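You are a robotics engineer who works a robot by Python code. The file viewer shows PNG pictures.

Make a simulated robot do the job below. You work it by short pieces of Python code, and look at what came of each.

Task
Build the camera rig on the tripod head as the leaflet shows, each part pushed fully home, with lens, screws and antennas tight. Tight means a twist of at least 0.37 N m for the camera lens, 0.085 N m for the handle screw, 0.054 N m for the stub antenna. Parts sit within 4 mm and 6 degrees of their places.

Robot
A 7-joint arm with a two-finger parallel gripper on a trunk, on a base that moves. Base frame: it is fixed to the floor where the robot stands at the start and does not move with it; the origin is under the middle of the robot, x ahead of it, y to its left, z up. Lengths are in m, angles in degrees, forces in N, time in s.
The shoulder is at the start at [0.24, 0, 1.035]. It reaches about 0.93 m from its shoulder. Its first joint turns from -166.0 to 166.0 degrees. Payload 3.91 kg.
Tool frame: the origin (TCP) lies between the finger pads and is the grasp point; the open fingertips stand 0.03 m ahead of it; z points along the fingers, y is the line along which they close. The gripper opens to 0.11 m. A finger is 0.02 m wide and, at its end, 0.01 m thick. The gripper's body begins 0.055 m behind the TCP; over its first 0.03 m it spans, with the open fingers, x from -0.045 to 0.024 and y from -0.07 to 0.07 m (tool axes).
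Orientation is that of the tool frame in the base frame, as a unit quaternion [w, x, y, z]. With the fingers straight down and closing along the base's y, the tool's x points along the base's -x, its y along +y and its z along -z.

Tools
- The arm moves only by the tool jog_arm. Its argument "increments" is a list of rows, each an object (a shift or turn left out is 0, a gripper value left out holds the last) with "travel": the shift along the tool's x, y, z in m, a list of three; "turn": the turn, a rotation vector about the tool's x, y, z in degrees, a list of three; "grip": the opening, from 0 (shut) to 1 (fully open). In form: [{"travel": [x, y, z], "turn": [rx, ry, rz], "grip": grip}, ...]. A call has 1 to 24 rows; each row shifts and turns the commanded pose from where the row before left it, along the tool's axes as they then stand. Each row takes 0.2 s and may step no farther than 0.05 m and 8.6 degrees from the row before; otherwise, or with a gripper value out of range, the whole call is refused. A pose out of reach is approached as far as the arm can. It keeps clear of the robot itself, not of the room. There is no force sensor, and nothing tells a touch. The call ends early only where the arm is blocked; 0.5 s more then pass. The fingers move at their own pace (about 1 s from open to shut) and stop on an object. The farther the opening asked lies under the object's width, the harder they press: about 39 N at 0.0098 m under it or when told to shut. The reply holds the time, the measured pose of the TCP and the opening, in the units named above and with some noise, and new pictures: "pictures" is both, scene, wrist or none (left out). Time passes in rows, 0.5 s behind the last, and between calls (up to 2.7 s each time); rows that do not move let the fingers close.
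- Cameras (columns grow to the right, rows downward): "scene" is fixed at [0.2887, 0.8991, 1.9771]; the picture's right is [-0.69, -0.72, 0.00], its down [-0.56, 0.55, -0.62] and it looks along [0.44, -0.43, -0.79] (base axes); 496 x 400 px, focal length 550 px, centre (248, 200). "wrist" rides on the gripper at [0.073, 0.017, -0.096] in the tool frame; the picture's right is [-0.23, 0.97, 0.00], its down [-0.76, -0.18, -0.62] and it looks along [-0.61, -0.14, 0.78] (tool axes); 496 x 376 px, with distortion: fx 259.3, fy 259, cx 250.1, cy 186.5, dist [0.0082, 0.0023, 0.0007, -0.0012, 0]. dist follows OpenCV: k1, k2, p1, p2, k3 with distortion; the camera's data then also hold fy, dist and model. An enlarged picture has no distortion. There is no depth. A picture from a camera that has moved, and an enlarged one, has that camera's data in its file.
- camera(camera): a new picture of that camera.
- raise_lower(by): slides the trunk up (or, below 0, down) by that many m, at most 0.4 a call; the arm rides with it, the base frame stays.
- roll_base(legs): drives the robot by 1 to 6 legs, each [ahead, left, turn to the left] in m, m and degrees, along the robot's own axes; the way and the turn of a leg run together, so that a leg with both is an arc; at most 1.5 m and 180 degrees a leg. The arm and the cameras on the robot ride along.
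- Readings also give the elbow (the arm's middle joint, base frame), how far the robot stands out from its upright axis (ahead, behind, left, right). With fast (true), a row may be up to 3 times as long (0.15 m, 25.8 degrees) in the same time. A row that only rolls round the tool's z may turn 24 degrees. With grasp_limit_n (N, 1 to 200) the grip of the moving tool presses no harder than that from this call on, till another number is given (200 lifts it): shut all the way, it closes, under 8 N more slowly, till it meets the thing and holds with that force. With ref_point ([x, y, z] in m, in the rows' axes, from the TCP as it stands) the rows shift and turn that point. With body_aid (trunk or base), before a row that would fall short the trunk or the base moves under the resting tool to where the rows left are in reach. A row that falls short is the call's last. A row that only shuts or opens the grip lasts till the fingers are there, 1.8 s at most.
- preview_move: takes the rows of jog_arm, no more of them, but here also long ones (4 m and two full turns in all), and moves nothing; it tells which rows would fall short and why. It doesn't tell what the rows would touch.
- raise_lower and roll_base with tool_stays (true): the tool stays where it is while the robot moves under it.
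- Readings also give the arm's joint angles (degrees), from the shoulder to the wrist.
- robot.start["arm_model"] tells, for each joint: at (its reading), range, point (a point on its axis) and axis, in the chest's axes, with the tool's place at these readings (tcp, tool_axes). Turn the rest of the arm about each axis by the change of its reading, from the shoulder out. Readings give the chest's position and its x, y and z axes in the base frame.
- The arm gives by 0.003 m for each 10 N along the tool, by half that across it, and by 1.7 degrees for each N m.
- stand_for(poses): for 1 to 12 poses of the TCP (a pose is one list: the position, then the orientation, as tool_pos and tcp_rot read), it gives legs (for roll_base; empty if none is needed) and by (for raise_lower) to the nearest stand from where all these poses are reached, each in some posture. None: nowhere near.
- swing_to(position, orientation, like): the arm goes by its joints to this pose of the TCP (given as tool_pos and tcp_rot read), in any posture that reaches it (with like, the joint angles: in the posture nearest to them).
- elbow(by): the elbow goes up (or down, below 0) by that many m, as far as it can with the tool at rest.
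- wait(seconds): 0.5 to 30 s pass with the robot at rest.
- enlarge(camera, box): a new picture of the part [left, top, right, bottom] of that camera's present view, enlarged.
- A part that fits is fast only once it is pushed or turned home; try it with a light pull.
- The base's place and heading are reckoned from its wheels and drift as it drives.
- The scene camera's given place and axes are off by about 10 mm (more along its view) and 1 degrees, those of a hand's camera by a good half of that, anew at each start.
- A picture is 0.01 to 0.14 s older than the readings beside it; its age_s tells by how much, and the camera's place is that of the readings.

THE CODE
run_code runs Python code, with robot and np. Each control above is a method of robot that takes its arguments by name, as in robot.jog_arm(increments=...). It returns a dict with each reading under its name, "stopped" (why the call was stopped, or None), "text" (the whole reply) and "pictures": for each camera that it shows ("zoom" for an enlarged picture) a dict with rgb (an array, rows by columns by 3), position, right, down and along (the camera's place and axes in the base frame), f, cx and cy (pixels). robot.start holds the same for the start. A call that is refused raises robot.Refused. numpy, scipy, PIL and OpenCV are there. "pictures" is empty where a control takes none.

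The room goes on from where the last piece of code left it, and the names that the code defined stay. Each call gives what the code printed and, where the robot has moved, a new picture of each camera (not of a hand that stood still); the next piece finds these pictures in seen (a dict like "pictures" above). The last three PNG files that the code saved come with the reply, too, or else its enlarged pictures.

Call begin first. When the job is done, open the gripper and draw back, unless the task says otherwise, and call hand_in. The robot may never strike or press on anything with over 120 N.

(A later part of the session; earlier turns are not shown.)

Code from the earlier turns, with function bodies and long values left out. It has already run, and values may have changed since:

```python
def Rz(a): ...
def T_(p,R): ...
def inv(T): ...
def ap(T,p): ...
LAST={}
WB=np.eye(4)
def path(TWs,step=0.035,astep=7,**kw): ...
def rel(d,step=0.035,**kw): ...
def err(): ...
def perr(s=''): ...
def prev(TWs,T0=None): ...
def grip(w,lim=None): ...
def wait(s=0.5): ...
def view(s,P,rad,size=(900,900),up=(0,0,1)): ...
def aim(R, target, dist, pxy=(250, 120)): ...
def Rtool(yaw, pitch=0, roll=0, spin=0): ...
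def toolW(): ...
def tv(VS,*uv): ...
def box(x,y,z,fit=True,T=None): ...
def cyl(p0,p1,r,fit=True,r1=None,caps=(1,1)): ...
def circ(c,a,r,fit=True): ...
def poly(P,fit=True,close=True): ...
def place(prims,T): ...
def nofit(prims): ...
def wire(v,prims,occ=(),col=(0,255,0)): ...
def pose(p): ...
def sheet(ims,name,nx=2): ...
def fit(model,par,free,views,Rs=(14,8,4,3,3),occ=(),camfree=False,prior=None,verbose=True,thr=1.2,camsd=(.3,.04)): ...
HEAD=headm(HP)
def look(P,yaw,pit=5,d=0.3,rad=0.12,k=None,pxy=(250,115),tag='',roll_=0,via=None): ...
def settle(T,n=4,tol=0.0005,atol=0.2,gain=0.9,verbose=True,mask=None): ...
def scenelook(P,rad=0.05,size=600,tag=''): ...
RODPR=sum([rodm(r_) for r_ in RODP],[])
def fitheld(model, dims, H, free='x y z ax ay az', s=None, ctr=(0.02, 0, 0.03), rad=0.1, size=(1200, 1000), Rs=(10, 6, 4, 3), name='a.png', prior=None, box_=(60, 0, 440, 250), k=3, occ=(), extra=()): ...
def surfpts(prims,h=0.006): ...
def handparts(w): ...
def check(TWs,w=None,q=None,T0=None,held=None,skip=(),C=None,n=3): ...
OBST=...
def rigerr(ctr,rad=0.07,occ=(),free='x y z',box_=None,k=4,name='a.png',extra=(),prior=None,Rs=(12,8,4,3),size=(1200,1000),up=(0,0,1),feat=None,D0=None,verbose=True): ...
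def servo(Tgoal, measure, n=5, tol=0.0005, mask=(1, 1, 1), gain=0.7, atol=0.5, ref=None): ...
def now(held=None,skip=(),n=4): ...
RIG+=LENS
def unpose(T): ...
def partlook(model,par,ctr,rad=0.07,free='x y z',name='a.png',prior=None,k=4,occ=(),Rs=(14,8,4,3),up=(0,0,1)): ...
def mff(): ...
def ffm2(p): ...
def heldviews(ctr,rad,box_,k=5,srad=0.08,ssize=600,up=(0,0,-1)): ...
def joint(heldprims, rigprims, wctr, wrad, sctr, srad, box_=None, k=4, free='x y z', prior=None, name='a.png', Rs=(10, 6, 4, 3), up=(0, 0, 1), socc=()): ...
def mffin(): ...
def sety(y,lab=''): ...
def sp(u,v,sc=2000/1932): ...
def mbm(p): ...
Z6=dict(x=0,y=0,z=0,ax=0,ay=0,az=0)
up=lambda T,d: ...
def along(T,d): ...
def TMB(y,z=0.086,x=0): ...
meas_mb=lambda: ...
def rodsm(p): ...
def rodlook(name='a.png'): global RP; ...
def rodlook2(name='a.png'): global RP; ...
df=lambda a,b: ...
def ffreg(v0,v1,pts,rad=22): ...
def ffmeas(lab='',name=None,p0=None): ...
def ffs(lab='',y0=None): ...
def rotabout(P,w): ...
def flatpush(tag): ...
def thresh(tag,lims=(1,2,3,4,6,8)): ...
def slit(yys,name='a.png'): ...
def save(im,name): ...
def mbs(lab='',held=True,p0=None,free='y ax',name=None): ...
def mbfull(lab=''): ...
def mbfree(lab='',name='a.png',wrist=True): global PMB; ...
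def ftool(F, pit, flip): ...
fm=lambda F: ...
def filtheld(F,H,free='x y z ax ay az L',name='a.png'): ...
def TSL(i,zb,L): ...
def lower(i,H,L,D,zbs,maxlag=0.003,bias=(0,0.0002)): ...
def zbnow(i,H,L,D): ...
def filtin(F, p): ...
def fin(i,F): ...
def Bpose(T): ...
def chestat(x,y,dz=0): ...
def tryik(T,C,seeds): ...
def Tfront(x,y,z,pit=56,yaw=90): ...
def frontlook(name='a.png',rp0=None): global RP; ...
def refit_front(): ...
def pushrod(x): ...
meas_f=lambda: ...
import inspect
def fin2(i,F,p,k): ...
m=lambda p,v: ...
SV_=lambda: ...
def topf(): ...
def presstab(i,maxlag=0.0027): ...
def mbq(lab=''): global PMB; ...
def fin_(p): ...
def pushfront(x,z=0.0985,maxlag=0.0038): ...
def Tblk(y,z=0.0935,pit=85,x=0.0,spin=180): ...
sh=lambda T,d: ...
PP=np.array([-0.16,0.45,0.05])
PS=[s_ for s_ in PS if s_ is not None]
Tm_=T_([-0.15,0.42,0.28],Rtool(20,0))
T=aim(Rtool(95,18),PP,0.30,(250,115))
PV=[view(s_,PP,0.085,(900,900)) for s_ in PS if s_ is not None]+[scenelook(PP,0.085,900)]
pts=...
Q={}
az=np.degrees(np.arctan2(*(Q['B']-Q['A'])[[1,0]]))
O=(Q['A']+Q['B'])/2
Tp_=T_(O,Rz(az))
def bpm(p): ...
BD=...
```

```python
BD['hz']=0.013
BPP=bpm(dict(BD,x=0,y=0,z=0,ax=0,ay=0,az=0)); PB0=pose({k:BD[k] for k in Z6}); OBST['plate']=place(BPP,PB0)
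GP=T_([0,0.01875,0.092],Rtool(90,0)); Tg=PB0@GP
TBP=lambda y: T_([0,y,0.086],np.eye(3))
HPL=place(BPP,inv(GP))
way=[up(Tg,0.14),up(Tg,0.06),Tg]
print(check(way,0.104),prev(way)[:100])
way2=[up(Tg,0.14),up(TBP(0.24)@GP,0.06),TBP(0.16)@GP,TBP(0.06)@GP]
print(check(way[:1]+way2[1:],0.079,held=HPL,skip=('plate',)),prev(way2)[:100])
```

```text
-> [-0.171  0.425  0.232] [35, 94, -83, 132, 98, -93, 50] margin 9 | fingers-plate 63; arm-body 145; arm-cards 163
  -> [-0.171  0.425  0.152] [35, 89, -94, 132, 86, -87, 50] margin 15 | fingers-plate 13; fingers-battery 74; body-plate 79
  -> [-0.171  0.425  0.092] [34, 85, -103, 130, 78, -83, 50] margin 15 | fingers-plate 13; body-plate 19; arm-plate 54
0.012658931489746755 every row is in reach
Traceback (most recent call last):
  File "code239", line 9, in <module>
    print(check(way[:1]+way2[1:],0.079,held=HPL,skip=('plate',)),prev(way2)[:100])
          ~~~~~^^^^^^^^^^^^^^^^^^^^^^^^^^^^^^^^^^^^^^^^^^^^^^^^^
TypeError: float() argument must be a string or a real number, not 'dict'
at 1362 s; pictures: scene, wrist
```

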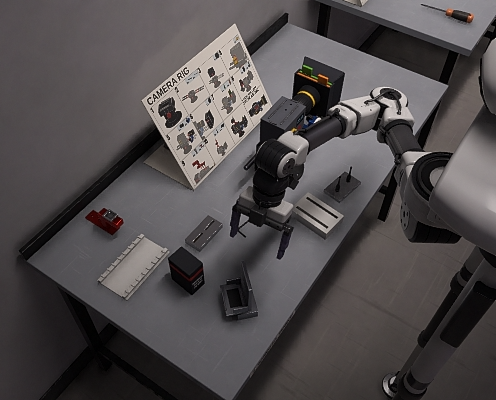

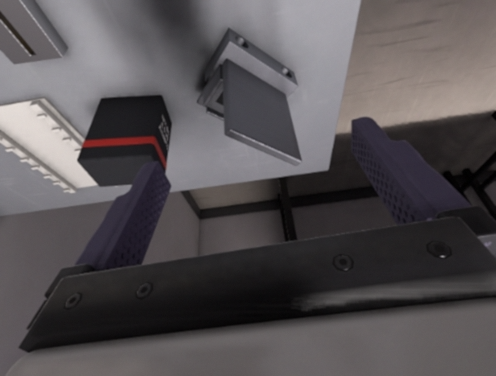

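```python
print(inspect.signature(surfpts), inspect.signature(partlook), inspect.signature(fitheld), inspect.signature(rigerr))
HPts=surfpts([q for q in HPL if q['k']=='box'])
print(np.shape(HPts))
print(check(way[:1]+way2[1:],0.079,held=HPts,skip=('plate',),n=5),prev(way2)[:100])
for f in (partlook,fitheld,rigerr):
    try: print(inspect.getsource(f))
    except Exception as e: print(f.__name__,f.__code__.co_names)
```

```text
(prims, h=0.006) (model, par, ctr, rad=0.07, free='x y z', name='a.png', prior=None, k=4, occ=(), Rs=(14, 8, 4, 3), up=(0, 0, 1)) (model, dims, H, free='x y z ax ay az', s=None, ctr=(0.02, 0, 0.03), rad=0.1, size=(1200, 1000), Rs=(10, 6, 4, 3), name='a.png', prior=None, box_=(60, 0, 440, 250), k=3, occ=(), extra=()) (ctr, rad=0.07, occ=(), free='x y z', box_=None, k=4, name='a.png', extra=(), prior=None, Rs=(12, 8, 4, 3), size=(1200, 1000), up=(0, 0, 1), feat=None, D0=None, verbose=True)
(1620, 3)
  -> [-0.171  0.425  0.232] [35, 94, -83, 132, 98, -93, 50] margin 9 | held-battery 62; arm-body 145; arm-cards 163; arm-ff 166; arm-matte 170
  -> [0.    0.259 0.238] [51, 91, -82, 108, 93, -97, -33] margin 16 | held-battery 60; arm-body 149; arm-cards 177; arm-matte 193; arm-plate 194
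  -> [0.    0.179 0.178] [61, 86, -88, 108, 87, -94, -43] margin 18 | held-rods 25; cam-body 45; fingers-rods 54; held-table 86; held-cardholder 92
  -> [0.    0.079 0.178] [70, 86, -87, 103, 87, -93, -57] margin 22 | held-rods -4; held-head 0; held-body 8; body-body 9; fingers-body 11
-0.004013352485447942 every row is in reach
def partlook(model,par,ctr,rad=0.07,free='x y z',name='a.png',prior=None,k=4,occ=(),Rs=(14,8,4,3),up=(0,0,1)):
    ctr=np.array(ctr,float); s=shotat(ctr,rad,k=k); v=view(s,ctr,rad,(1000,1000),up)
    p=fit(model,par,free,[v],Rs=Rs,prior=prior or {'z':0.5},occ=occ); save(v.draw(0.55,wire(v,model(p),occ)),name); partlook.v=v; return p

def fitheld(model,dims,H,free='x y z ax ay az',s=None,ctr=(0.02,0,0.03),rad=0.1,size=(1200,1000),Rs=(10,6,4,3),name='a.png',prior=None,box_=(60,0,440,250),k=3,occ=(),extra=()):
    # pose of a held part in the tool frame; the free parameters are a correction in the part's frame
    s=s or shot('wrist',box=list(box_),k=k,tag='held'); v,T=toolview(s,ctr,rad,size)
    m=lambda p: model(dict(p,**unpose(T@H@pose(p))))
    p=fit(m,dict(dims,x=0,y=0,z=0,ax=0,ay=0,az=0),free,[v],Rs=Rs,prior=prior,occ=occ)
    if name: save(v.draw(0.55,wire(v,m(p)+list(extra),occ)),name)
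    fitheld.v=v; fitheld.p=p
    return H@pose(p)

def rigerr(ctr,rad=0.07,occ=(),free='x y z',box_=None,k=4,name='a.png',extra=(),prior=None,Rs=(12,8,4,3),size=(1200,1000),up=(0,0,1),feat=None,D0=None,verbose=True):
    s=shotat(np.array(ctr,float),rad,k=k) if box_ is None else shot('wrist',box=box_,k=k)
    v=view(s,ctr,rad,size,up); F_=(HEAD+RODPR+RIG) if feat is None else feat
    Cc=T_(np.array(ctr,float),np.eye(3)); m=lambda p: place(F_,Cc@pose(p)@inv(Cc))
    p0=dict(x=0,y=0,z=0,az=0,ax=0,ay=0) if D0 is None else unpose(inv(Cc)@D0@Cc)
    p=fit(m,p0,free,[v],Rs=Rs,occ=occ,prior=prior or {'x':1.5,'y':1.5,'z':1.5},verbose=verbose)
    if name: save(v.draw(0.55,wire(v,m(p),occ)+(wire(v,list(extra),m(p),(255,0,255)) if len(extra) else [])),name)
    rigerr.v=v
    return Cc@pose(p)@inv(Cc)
at 1362 s; pictures: scene, wrist
```

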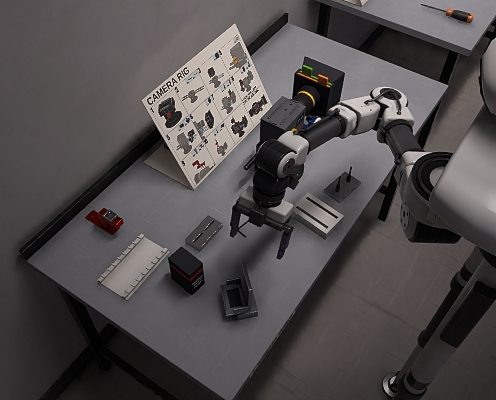

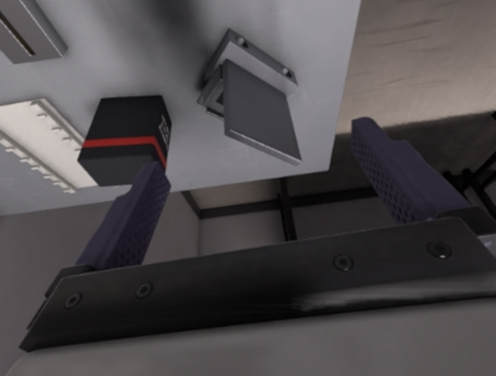

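```python
grip(0.104); path([up(Tg,0.13)]); path([up(Tg,0.05)],0.02); wait(0.5)
p=partlook(bpm,BD,ap(PB0,[0,0.02,0.05]),0.075,free='x y az',prior={'x':1.5,'y':1.5,'az':0.3}); PB1=pose({k:p[k] for k in Z6}); Tg=PB1@GP
path([up(Tg,0.01)],0.012); path([Tg],0.005); settle(Tg,3,0.0006,0.2); _=now()
```

```text
fit n [251] med px 0.58 x=-184.73(0.04) y=410.23(0.04) az=-42.78(0.06)
settled 2 [-0.32 -0.23  0.36] [ 0.05 -0.17  0.09]
   now J [35, 81, -104, 130, 75, -85, 49] fingers-plate 12; body-plate 18; arm-plate 53; fingers-table 62
at 1370 s; pictures: scene, wrist, a.png
```

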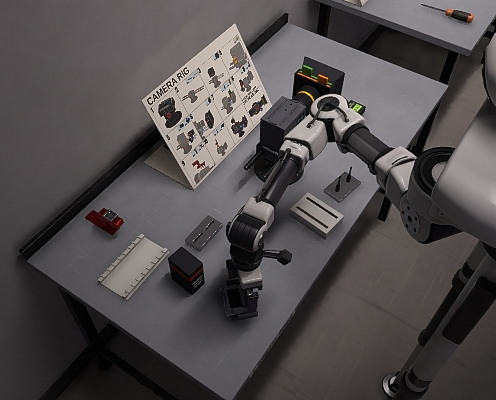

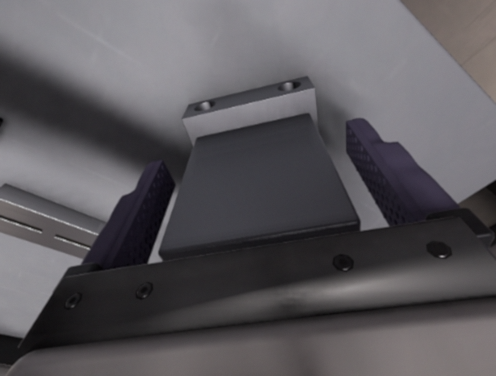

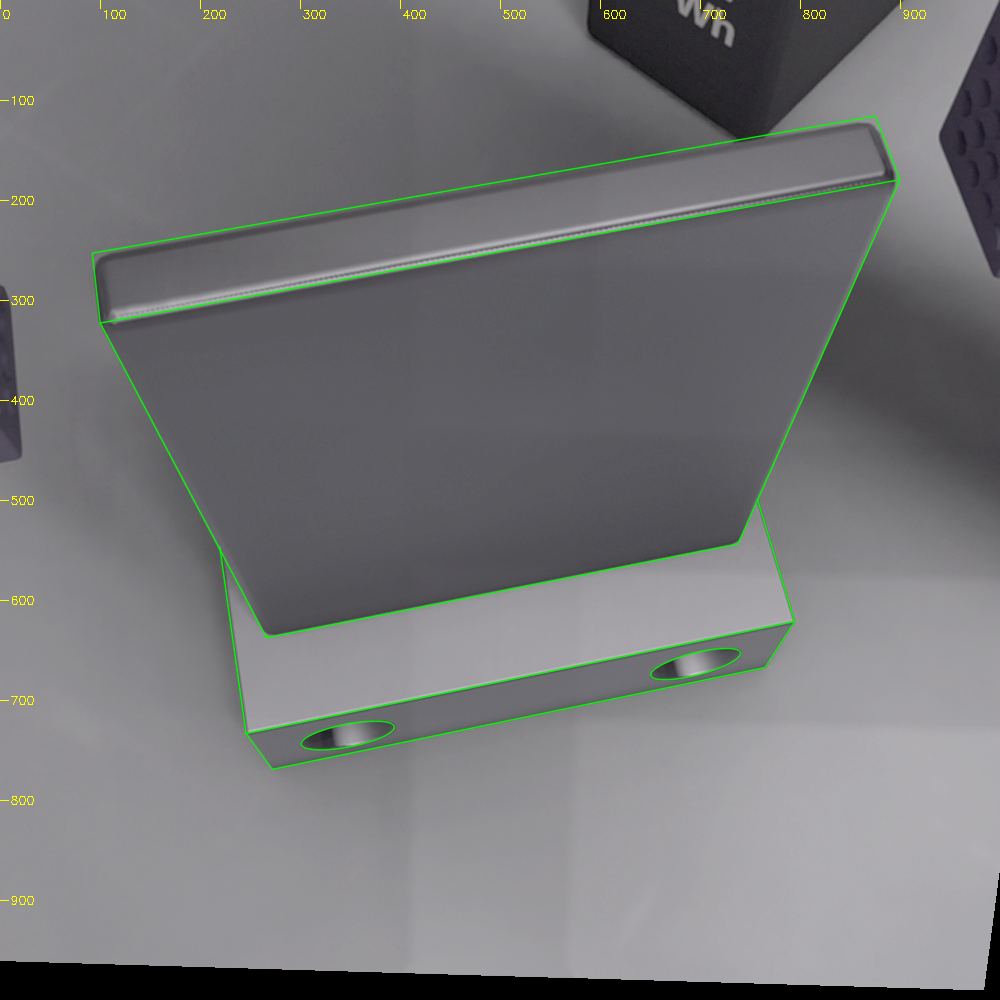

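```python
grip(0.084); grip(0.0,200); wait(0.8); print(LAST['gripper_width']); perr()
PH0=inv(toolW())@PB1
PH1=fitheld(bpm,BD,PH0,ctr=(0.01,0,0.04),rad=0.075,box_=(130,50,390,270),k=4,prior=dict(x=1,y=1,z=0.5,ax=0.4,ay=0.3,az=0.5))
rel([0,0,0.01],0.005); rel([0,0,0.06],0.02); wait(0.5)
PH=fitheld(bpm,BD,PH1,ctr=(0.01,0,0.04),rad=0.075,box_=(130,50,390,270),k=4,prior=dict(x=1,y=1,z=0.5,ax=0.4,ay=0.3,az=0.5)); print(LAST['gripper_width']); print(unpose(GP@PH))
```

```text
0.0799
 pos [-0.1716  0.4242  0.0916] err mm [ 0.7  0.9 -0.5] deg [ 0.04  0.03 -0.11] w 0.0799 J [35, 81, -104, 130, 75, -85, 49]
fit n [203] med px 0.43 x=0.06(0.05) y=0.33(0.07) z=0.06(0.18) ax=-0.03(0.11) ay=-0.11(0.06) az=-0.15(0.07)
fit n [202] med px 0.34 x=-0.02(0.05) y=0.01(0.08) z=-0.03(0.18) ax=-0.01(0.12) ay=0.01(0.07) az=0.00(0.07)
0.0799
{'x': np.float64(6.587153453612186e-05), 'y': np.float64(0.000178845194860347), 'z': np.float64(0.00034127100963135537), 'az': np.float64(-0.06239016069011107), 'ay': np.float64(-0.2043583152378207), 'ax': np.float64(0.10835596275692802)}
at 1375 s; pictures: scene, wrist, a.png
```

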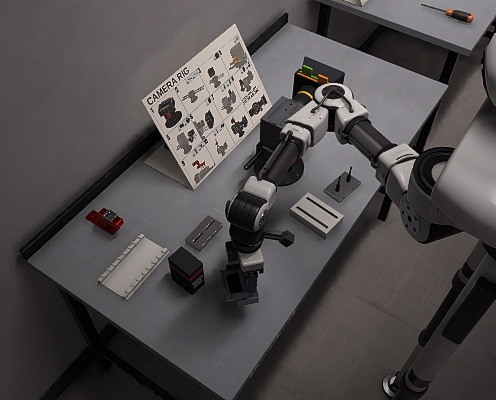

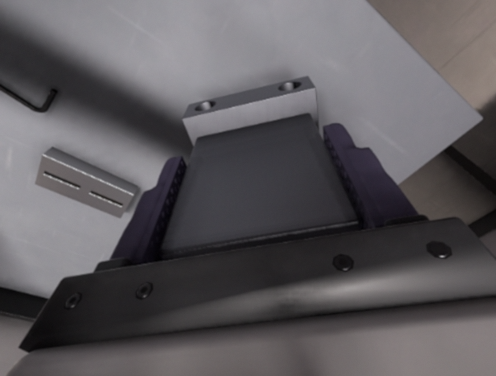

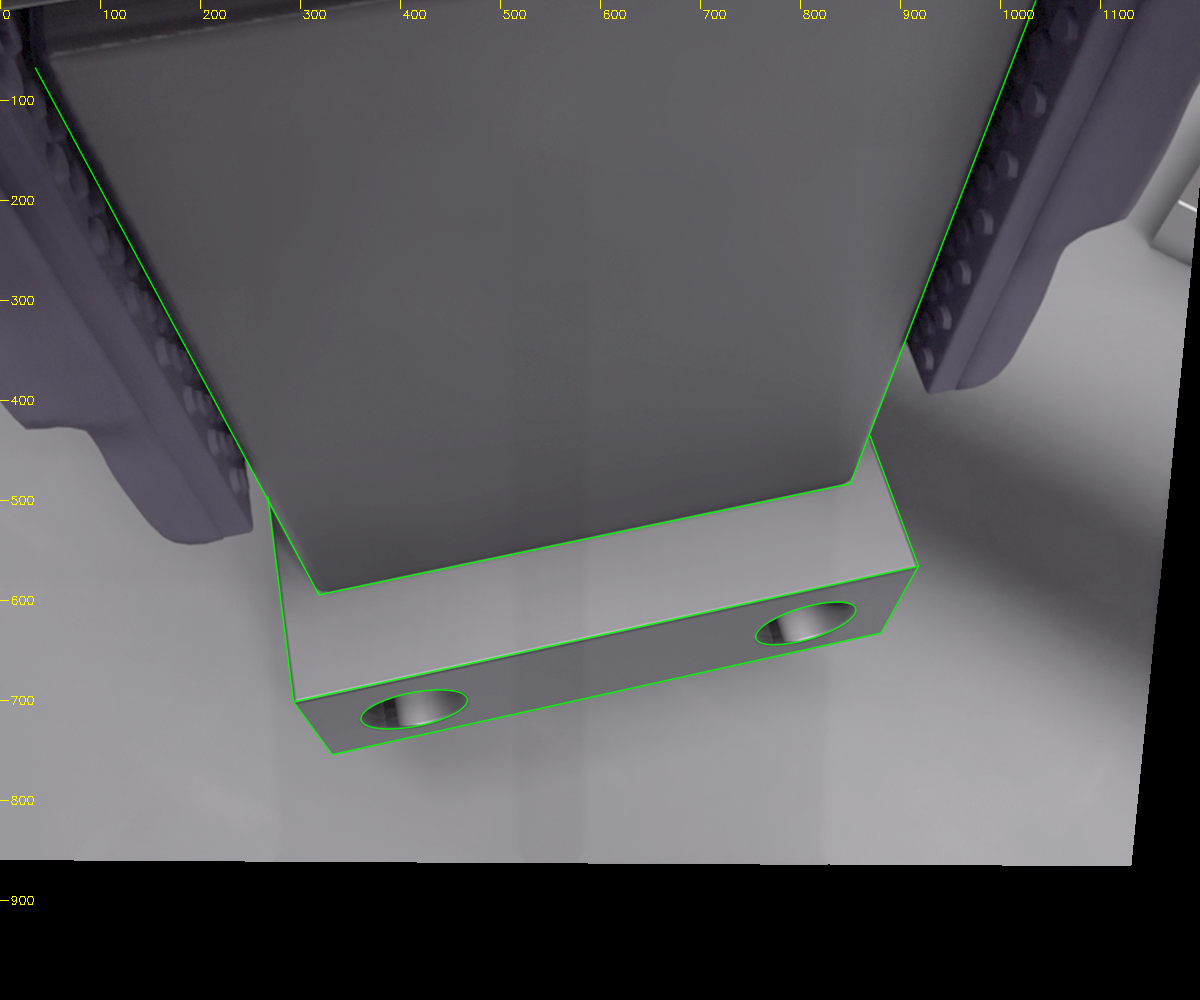

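```python
OBST.pop('plate'); HPL=place(BPP,PH)
TPl=lambda y,z=0.086,x=0.0: T_([x,y,z],np.eye(3))@inv(PH)
path([up(Tg,0.14),up(TPl(0.24),0.05),TPl(0.17)]); path([TPl(0.146)],0.008); wait(0.5); settle(TPl(0.146),3,0.0008,0.2)
meas_p=lambda name='a.png': joint(HPL,HEAD+RODPR+RIG,(0,0.11,0.11),0.075,(0,0.13,0.13),0.09,box_=(130,0,390,200),k=4,free='x y z ax ay az',name=name,up=(0,1,0))
D=meas_p(); print(unpose(inv(D)@toolW()@PH))
```

```text
settled 3 [-0.99  0.27  1.27] [ 0.06 -0.51  0.01]
fit n [68, 685] med px 0.61 x=0.41(0.07) y=-0.09(0.06) z=-1.32(0.17) ax=0.01(0.10) ay=0.08(0.07) az=-0.07(0.04) sx=0.15(0.13) sy=-0.14(0.22) sz=0.15(0.27)
{'x': np.float64(0.0005508747139594252), 'y': np.float64(0.14555229887966098), 'z': np.float64(0.08343248330577752), 'az': np.float64(-0.08010557779277631), 'ay': np.float64(0.5845524587332707), 'ax': np.float64(-0.04993939303325716)}
at 1383 s; pictures: scene, wrist, a.png
```

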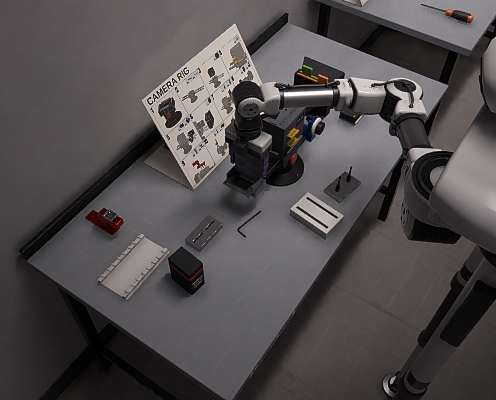

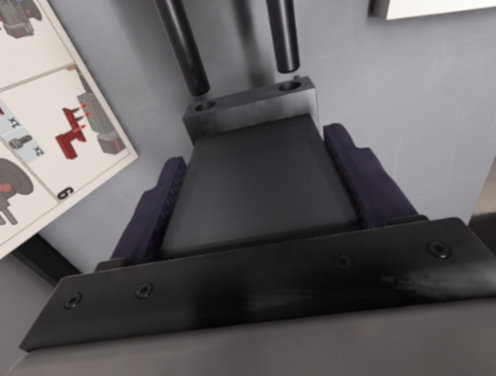

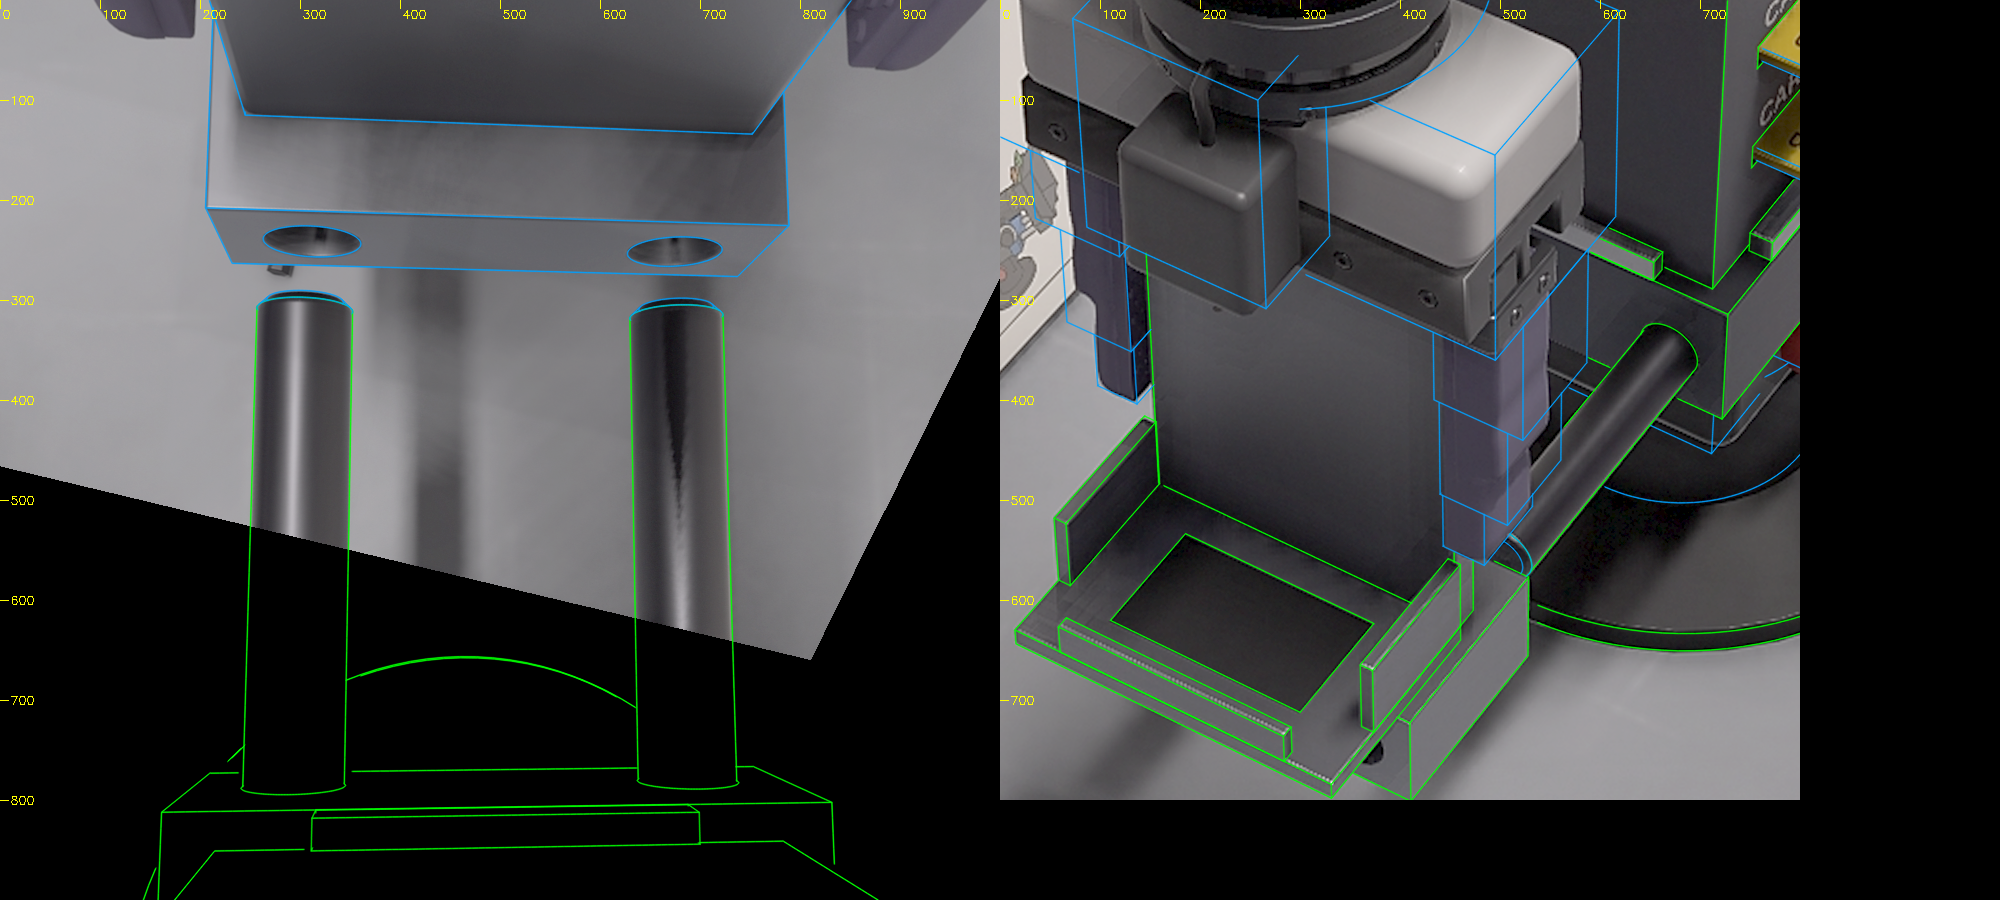

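```python
REF=ap(PH,[0,0,0.013])
D=servo(TPl(0.139),lambda: meas_p(None),n=7,tol=0.0004,mask=(1,0.3,1),atol=0.3,ref=REF)
D=meas_p(); print(unpose(inv(D)@toolW()@PH)); perr()
```

```text
fit n [69, 680] med px 0.60 x=0.39(0.07) y=-0.10(0.06) z=-1.29(0.17) ax=-0.00(0.10) ay=0.07(0.07) az=-0.08(0.04) sx=0.14(0.13) sy=-0.12(0.23) sz=0.16(0.27)
  servo 0 err mm [-0.67 -6.55  2.53] [ 0.06 -0.58  0.09]
fit n [74, 677] med px 0.60 x=1.52(0.06) y=-0.05(0.07) z=-1.60(0.17) ax=0.04(0.11) ay=0.08(0.07) az=-0.11(0.05) sx=0.13(0.13) sy=-0.03(0.23) sz=0.19(0.28)
  servo 1 err mm [ 0.74  1.14 -0.67] [-0.17 -0.2   0.13]
fit n [75, 675] med px 0.66 x=0.68(0.07) y=0.16(0.07) z=-1.34(0.17) ax=-0.01(0.11) ay=0.09(0.07) az=-0.06(0.05) sx=0.13(0.13) sy=-0.02(0.23) sz=0.23(0.27)
  servo 2 err mm [-1.1   0.66 -0.07] [0.   0.45 0.12]
fit n [70, 671] med px 0.65 x=0.98(0.07) y=0.21(0.07) z=-2.06(0.18) ax=0.02(0.11) ay=0.09(0.07) az=-0.10(0.05) sx=0.14(0.13) sy=-0.02(0.23) sz=0.23(0.28)
  servo 3 err mm [-0.45  0.19 -0.35] [ 0.34  0.04 -0.38]
fit n [70, 698] med px 0.67 x=0.87(0.07) y=0.03(0.07) z=-2.09(0.18) ax=0.04(0.10) ay=0.17(0.07) az=-0.00(0.05) sx=0.14(0.13) sy=-0.00(0.23) sz=0.22(0.27)
  servo 4 err mm [-0.17 -0.16 -0.24] [-0.08 -0.28  0.07]
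fit n [67, 644] med px 0.65 x=0.82(0.07) y=-0.64(0.07) z=-1.63(0.18) ax=0.02(0.11) ay=0.12(0.07) az=-0.09(0.05) sx=0.13(0.13) sy=-0.03(0.23) sz=0.23(0.28)
  servo 5 err mm [ 0.81 -0.57  0.59] [-0.31  0.17  0.14]
fit n [69, 698] med px 0.60 x=-0.11(0.07) y=-0.31(0.07) z=-2.26(0.18) ax=0.01(0.10) ay=0.11(0.07) az=-0.11(0.05) sx=0.13(0.13) sy=-0.04(0.23) sz=0.23(0.27)
  servo 6 err mm [-0.69 -0.35 -0.69] [-0.31  0.21  0.13]
fit n [75, 703] med px 0.60 x=0.53(0.06) y=-0.42(0.06) z=-1.07(0.16) ax=0.08(0.10) ay=0.09(0.07) az=-0.01(0.04) sx=0.16(0.13) sy=-0.14(0.23) sz=0.12(0.27)
  servo 7 err mm [ 0.19  0.55 -0.03] [ 0.37 -0.01 -0.45]
fit n [75, 683] med px 0.61 x=0.53(0.06) y=-0.41(0.06) z=-1.07(0.17) ax=0.07(0.10) ay=0.09(0.07) az=-0.01(0.04) sx=0.17(0.13) sy=-0.16(0.23) sz=0.13(0.27)
{'x': np.float64(-0.0002014188514126928), 'y': np.float64(0.138365630692644), 'z': np.float64(0.08602268832976952), 'az': np.float64(0.44922897564310965), 'ay': np.float64(0.014012855799199817), 'ax': np.float64(-0.38654509209013893)}
 pos [-0.0007  0.1582  0.1786] err mm [ 0.4  0.1 -0.5] deg [-0.23 -0.07  0.07] w 0.0799 J [63, 84, -87, 108, 85, -95, -46]
at 1390 s; pictures: scene, wrist, a.png
```

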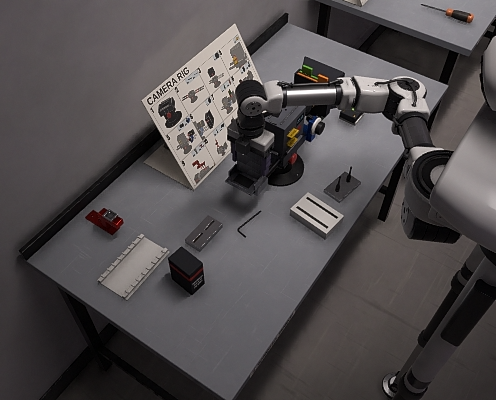

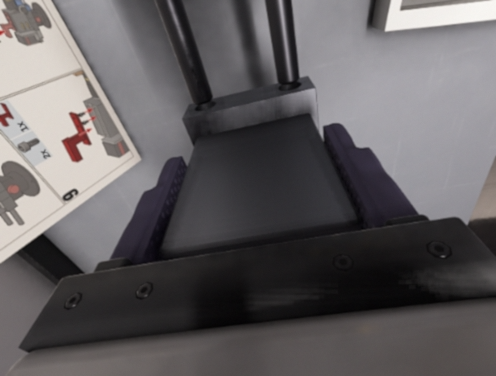

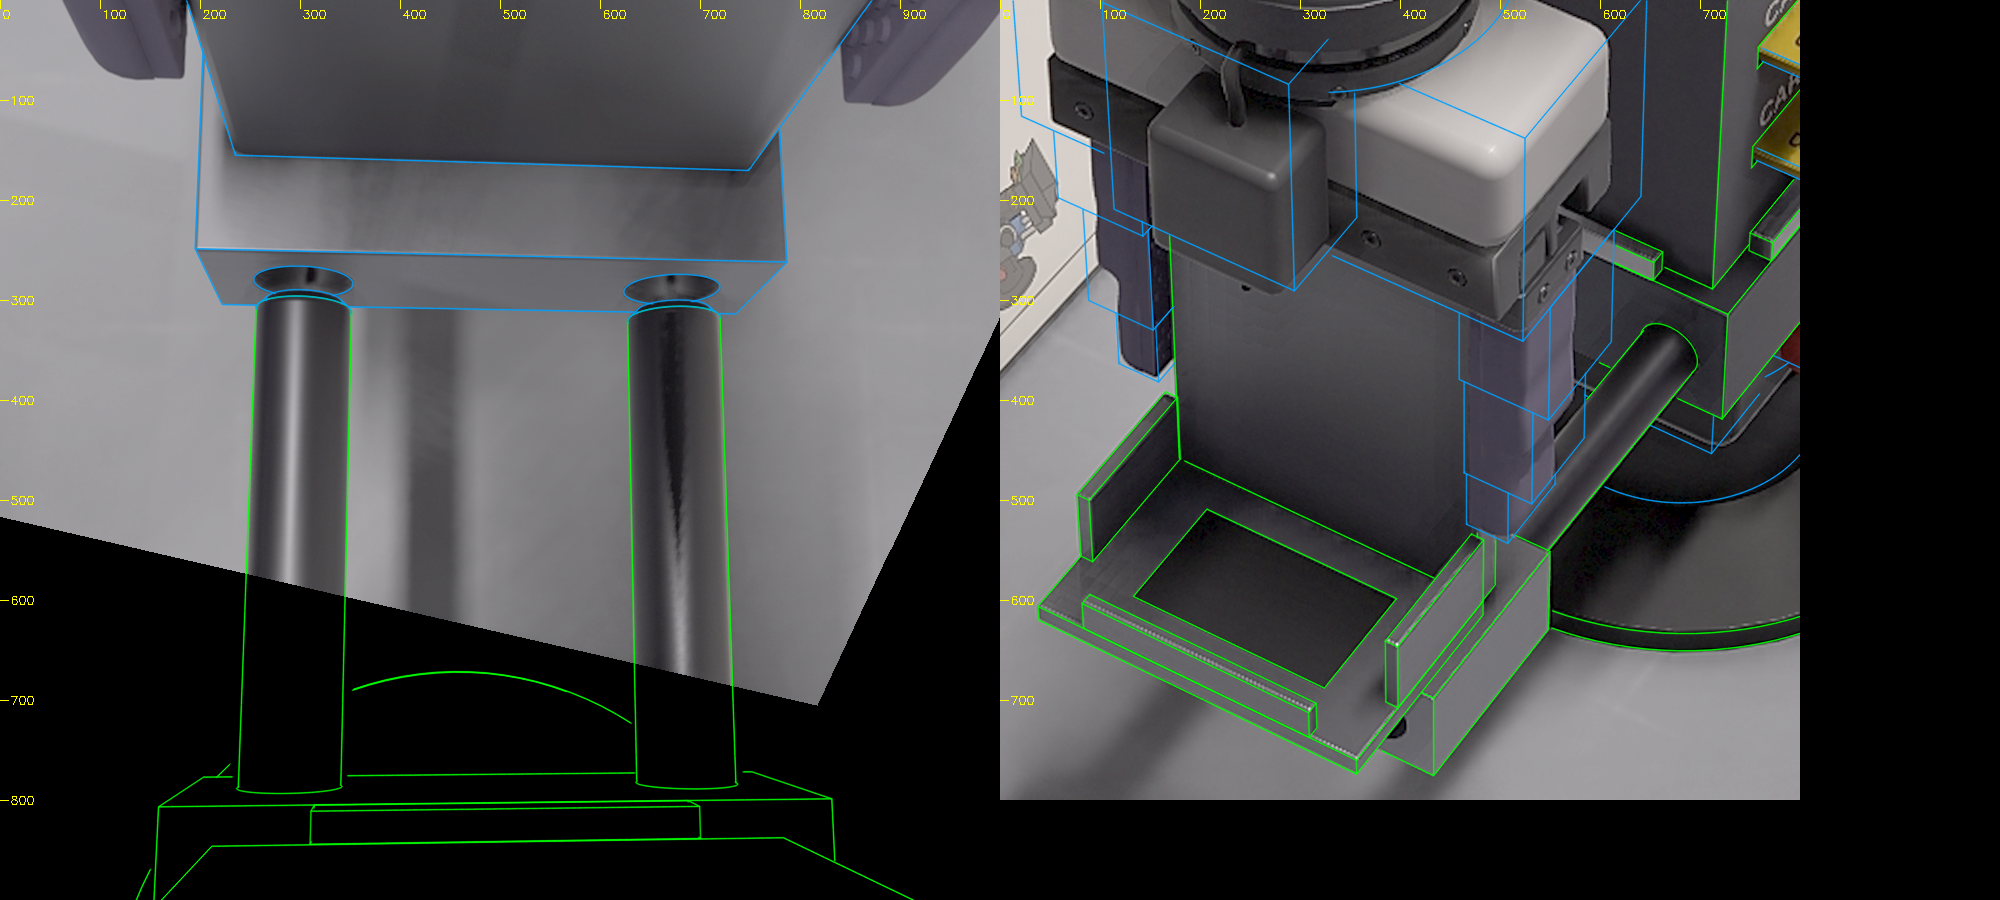

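```python
def pq(lab='',name=None):
    global D
    import io,contextlib
    with contextlib.redirect_stdout(io.StringIO()):
        yb=(toolW()@PH)[1,3]
        D=joint(HPL,HEAD+RODPR+RIG,(0,yb-0.03,0.11),0.075,(0,yb-0.005,0.13),0.09,box_=(130,0,390,200),k=4,free='x y z ax ay az',name=name,up=(0,1,0),Rs=(12,8,5,3))
    u=unpose(inv(D)@toolW()@PH); e,a=err(); print(lab,'plate x %.2f y %.2f z %.2f ang'%(u['x']*1e3,u['y']*1e3,u['z']*1e3-86),np.round([u['ax'],u['ay'],u['az']],2),'| err',e.round(1),a.round(2)); return u
rotabout(ap(toolW(),REF),[0.15,0,-0.25])
for i in range(5):
    rel([0,-0.002,0],0.002); wait(0.5); u=pq(str(i),'a.png')
    if err()[0][1]>1.8: break
```

```text
0 plate x -1.01 y 137.21 z -0.11 ang [ 0.05  0.28 -0.06] | err [-0.1  0.2 -0.6] [ 0.06  0.17 -0.2 ]
1 plate x -1.22 y 135.24 z 0.03 ang [ 0.04  0.24 -0.03] | err [-0.1 -0.2 -0.2] [ 0.05  0.19 -0.2 ]
2 plate x -0.52 y 133.53 z -0.37 ang [0.07 0.18 0.  ] | err [ 0.2  0.2 -0.4] [ 0.04  0.15 -0.12]
3 plate x -0.77 y 131.83 z 0.02 ang [0.08 0.19 0.03] | err [-0.1  0.1 -0.8] [ 0.04  0.07 -0.15]
4 plate x -0.76 y 130.26 z 0.03 ang [ 0.05  0.21 -0.02] | err [ 0.1  0.9 -0.8] [ 0.06  0.23 -0.15]
at 1396 s; pictures: scene, wrist, a.png
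```

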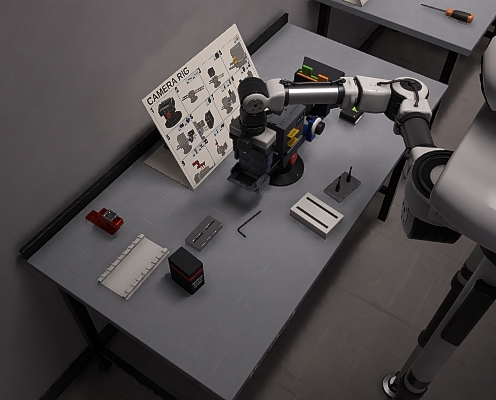

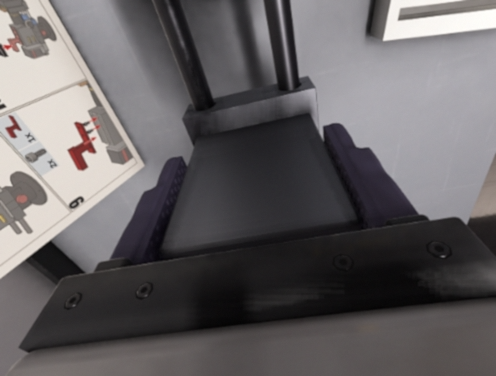

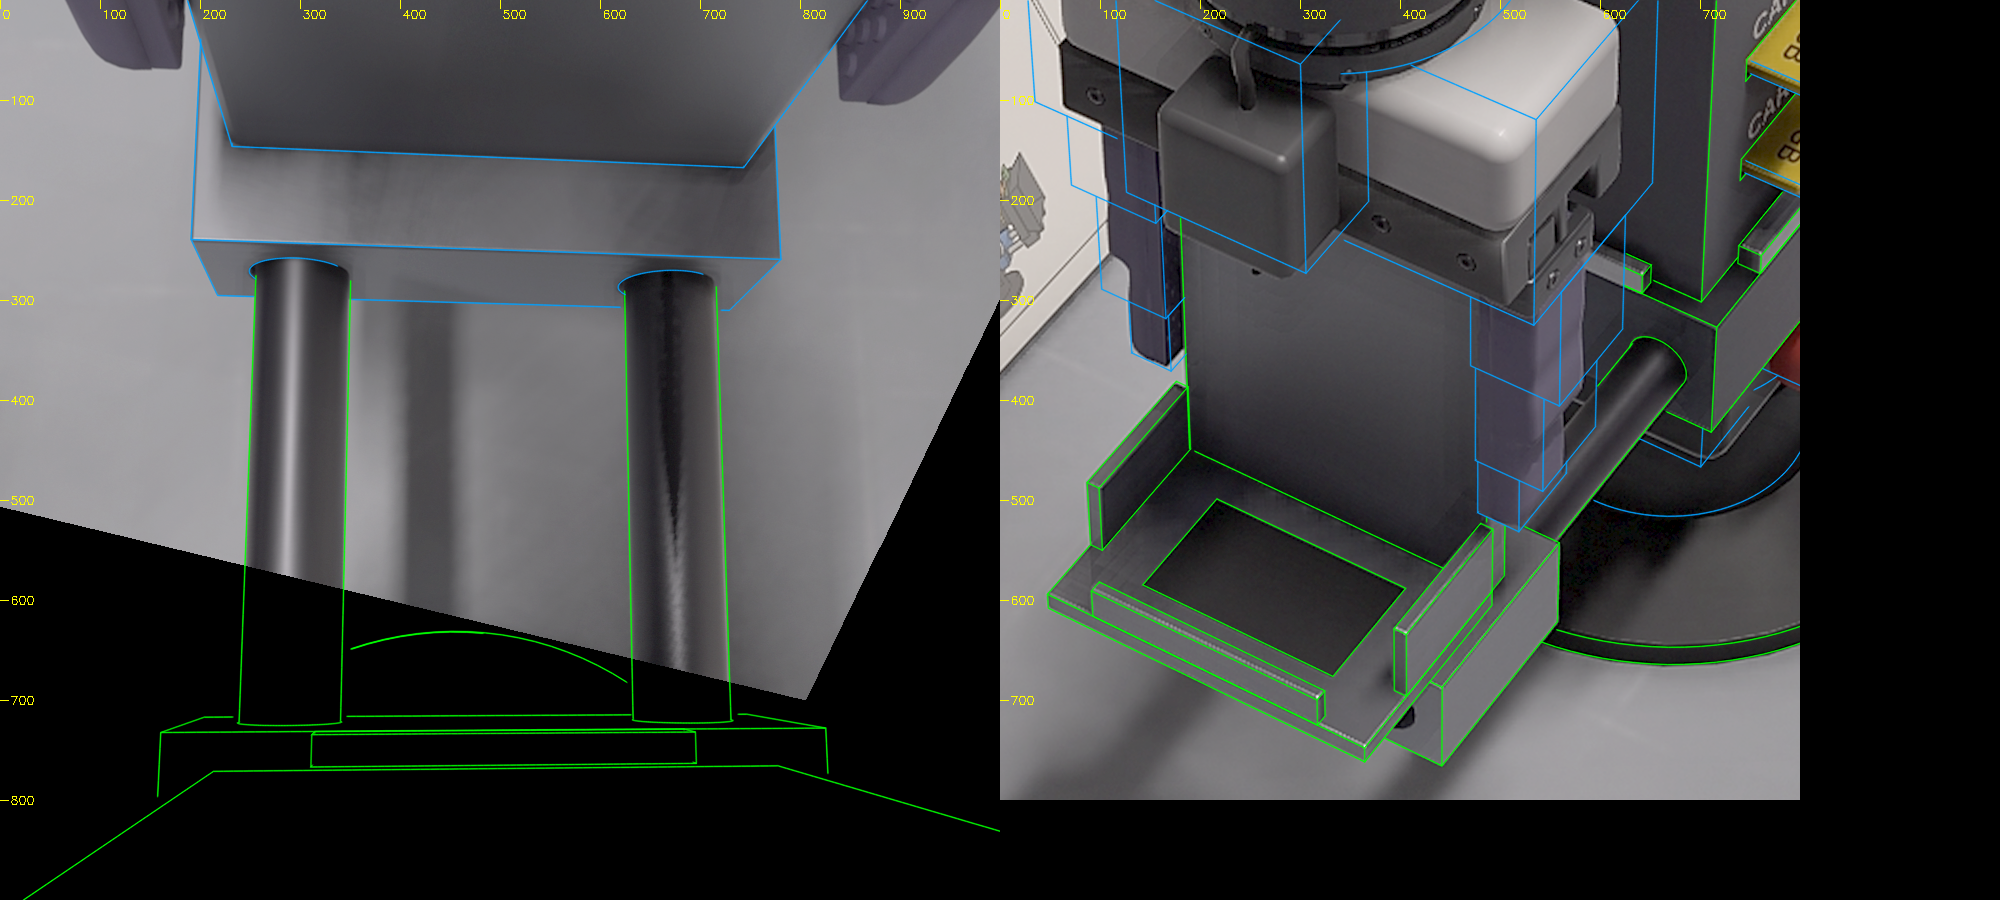

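```python
for i in range(20):
    if u['y']<0.0655: break
    dy=-min(0.005,u['y']-0.064)
    rel([np.clip(-0.5*u['x'],-0.0005,0.0005)*(abs(u['x'])>0.0004),dy,np.clip(-0.5*(u['z']-0.086),-0.0004,0.0004)*(abs(u['z']-0.086)>0.0005)],0.003); wait(0.5); u=pq(str(i),'a.png')
    if err()[0][1]>2.2: print('resistance'); break
```

```text
0 plate x 0.13 y 124.51 z 0.55 ang [ 0.1   0.39 -0.06] | err [ 1.2  0.6 -0.4] [ 0.09  0.37 -0.15]
1 plate x -0.68 y 118.76 z -0.43 ang [0.04 0.15 0.03] | err [-0.1 -0.5 -0.5] [-0.04  0.11 -0.18]
2 plate x -0.40 y 114.03 z 0.65 ang [0.02 0.25 0.02] | err [ 0.4 -0.6  0.6] [-0.    0.15 -0.21]
3 plate x 0.12 y 109.72 z 0.16 ang [ 0.01  0.15 -0.1 ] | err [ 0.2  0.3 -0.1] [-0.03  0.24 -0.21]
4 plate x -0.16 y 105.38 z -0.06 ang [ 0.02  0.01 -0.03] | err [ 0.7  1.  -0.5] [ 0.03  0.01 -0.14]
5 plate x -0.04 y 100.62 z 0.69 ang [0.1  0.21 0.09] | err [ 1.3  1.1 -0.7] [ 0.1   0.14 -0.1 ]
6 plate x 0.03 y 95.37 z 0.30 ang [0.09 0.19 0.08] | err [0.9 0.  0.8] [ 0.05  0.15 -0.11]
7 plate x 0.21 y 89.94 z -0.38 ang [ 0.28 -0.13 -0.11] | err [ 0.  -0.2  0.1] [ 0.05  0.1  -0.13]
8 plate x -0.68 y 85.51 z 0.45 ang [-0.02  0.27 -0.06] | err [0.6 1.  0.3] [ 0.03  0.09 -0.18]
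9 plate x -0.18 y 81.91 z 0.57 ang [0.28 0.19 0.01] | err [ 0.2  2.1 -0.2] [ 0.28  0.18 -0.04]
10 plate x -0.10 y 76.59 z 0.79 ang [0.17 0.21 0.13] | err [-0.2  1.7  0.7] [0.12 0.2  0.03]
11 plate x -0.23 y 70.10 z 1.01 ang [0.06 0.16 0.05] | err [ 0.2 -0.4  1.4] [-0.05  0.17 -0.04]
12 plate x -0.27 y 66.26 z 1.37 ang [-0.    0.17  0.12] | err [0.1 1.2 1.4] [ 0.02  0.13 -0.02]
13 plate x -0.30 y 64.83 z 1.28 ang [0.05 0.16 0.14] | err [-0.3  1.5  1.9] [0.1  0.13 0.06]
at 1413 s; pictures: scene, wrist, a.png
```

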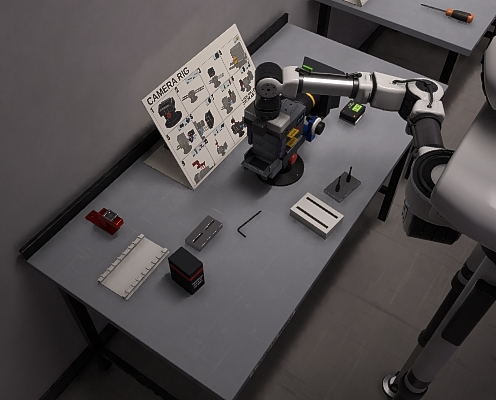

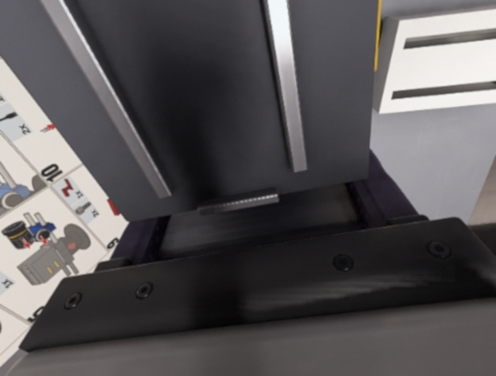

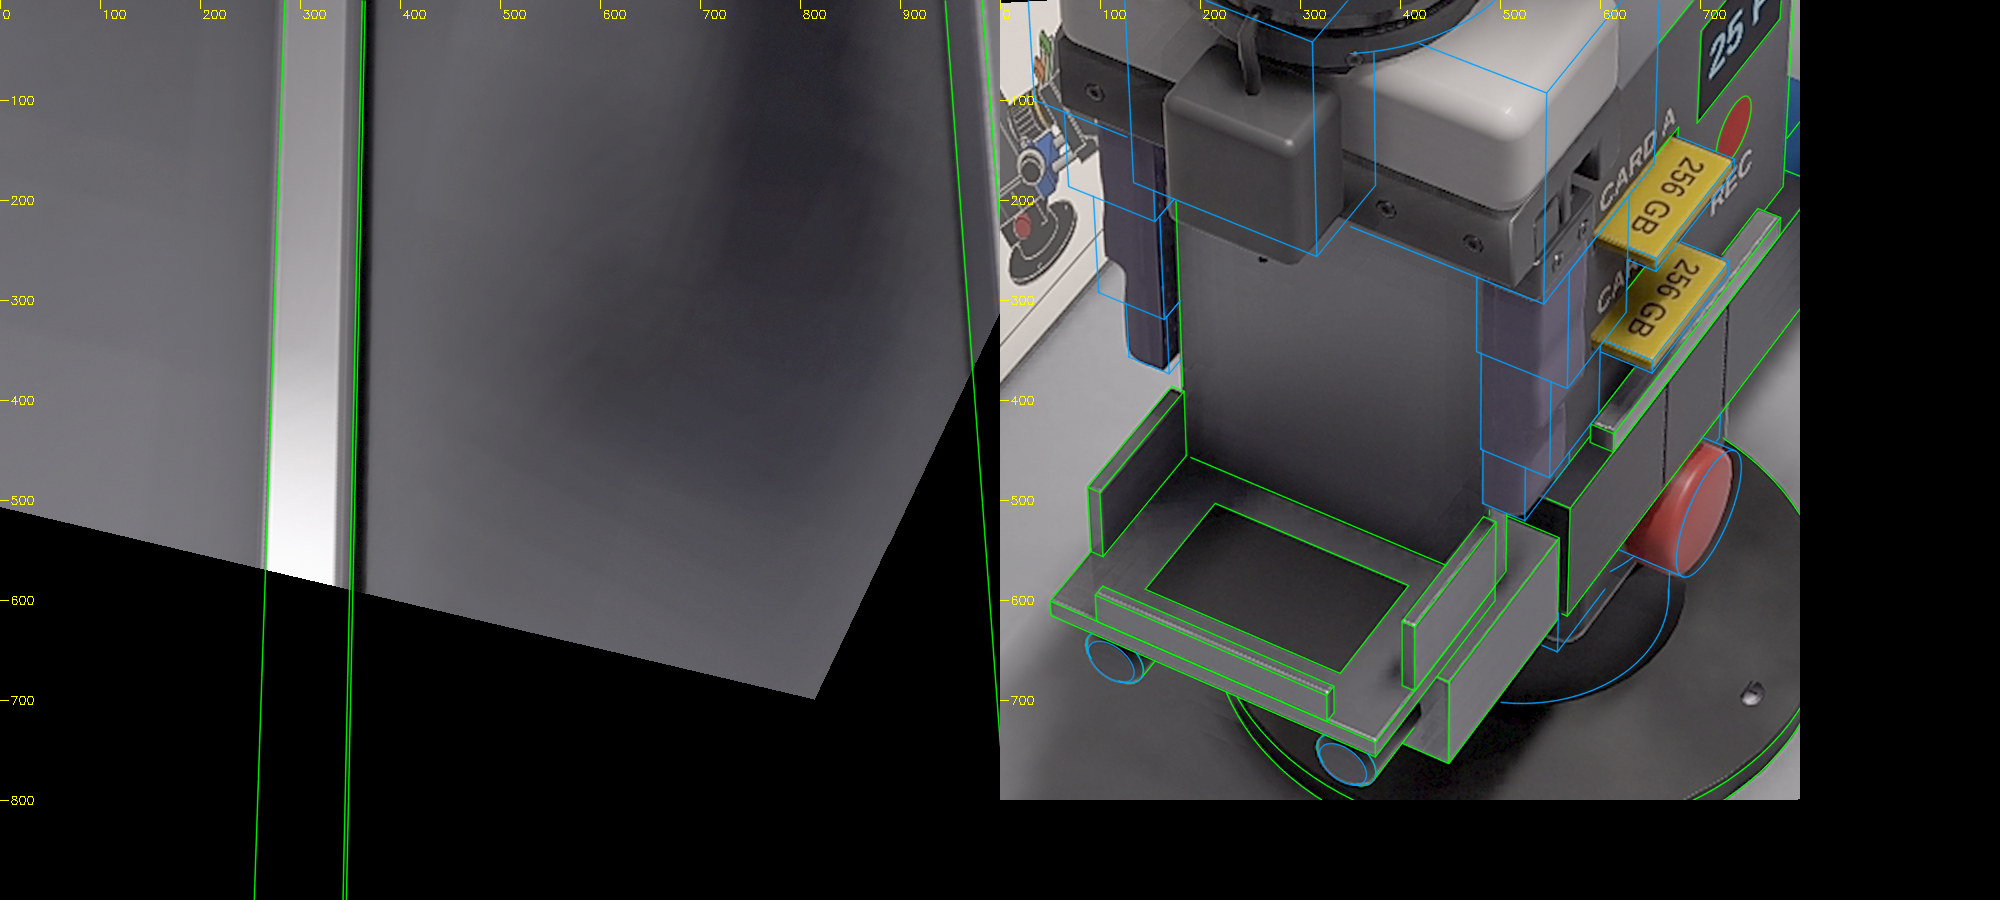

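```python
def bpq(lab='',name=None,free='y ax az',p0=None):
    vs=scenelook((0,0.09,0.12),0.075,800); hand=nofit(place([q for n in handparts(LAST['gripper_width']).values() for q in n],toolW()))
    m=lambda p: place(bpm(dict(BD,**{k:p[k] for k in Z6}))+HEAD+RIG+RODPR+hand+bpq.extra,T_([p['sx'],p['sy'],p['sz']],np.eye(3)))
    p=fit(m,dict(x=0,y=bpq.y,z=0.086,ax=0,ay=0,az=0,sx=0.00013,sy=0,sz=0.0002),free+' sx sy',[vs],Rs=(10,6,4,3),prior=dict(x=0.4,z=0.4,y=3,ax=1,ay=0.5,az=1,sx=.3,sy=.3),verbose=False); bpq.y=p['y']; bpq.v=vs; bpq.m=m(p)
    e,a=err(); print(lab,'plate x %.2f y %.2f z %.2f'%(p['x']*1e3,p['y']*1e3,p['z']*1e3-86),np.round([p['ax'],p['ay'],p['az']],2),'| tool y %.1f err'%(toolW()[1,3]*1e3),e.round(1),a.round(2))
    if name: sheet([vs.draw(0.5,wire(vs,m(p)))],name)
    return p
bpq.y=0.0648; bpq.extra=[]
rel([0.0003,0,0.002],0.002); wait(0.5); bpq('relaxed',free='x y ax ay az')
for i in range(9):
    rel([0,-0.0011,0],0.002); wait(0.5); p=bpq(str(i),'a.png',free='x y ax ay az')
    if err()[0][1]>2.4: print('resistance'); break
```

```text
relaxed plate x 0.15 y 64.10 z 0.00 [-0.06  0.3   0.31] | tool y 80.2 err [-0.  -0.5 -0.2] [-0.13  0.18 -0.09]
0 plate x 0.26 y 65.37 z 0.00 [0.96 0.27 0.74] | tool y 79.4 err [ 0.7 -0.1  0.4] [-0.1   0.06 -0.06]
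1 plate x 0.24 y 64.10 z 0.00 [-0.94  0.3  -0.26] | tool y 78.6 err [-0.   0.2  0.7] [0.05 0.21 0.02]
2 plate x 0.25 y 64.67 z 0.00 [1.04 0.36 0.8 ] | tool y 78.6 err [-0.1  1.3  0.5] [0.06 0.2  0.01]
3 plate x 0.34 y 63.38 z 0.00 [-1.3   0.33 -0.41] | tool y 78.5 err [0.1 2.2 0.6] [0.32 0.23 0.01]
4 plate x 0.25 y 58.42 z 0.00 [-1.76  0.24 -0.82] | tool y 77.8 err [-0.1  2.7  0.1] [ 0.6   0.14 -0.03]
resistance
at 1419 s; pictures: scene, wrist, a.png
```

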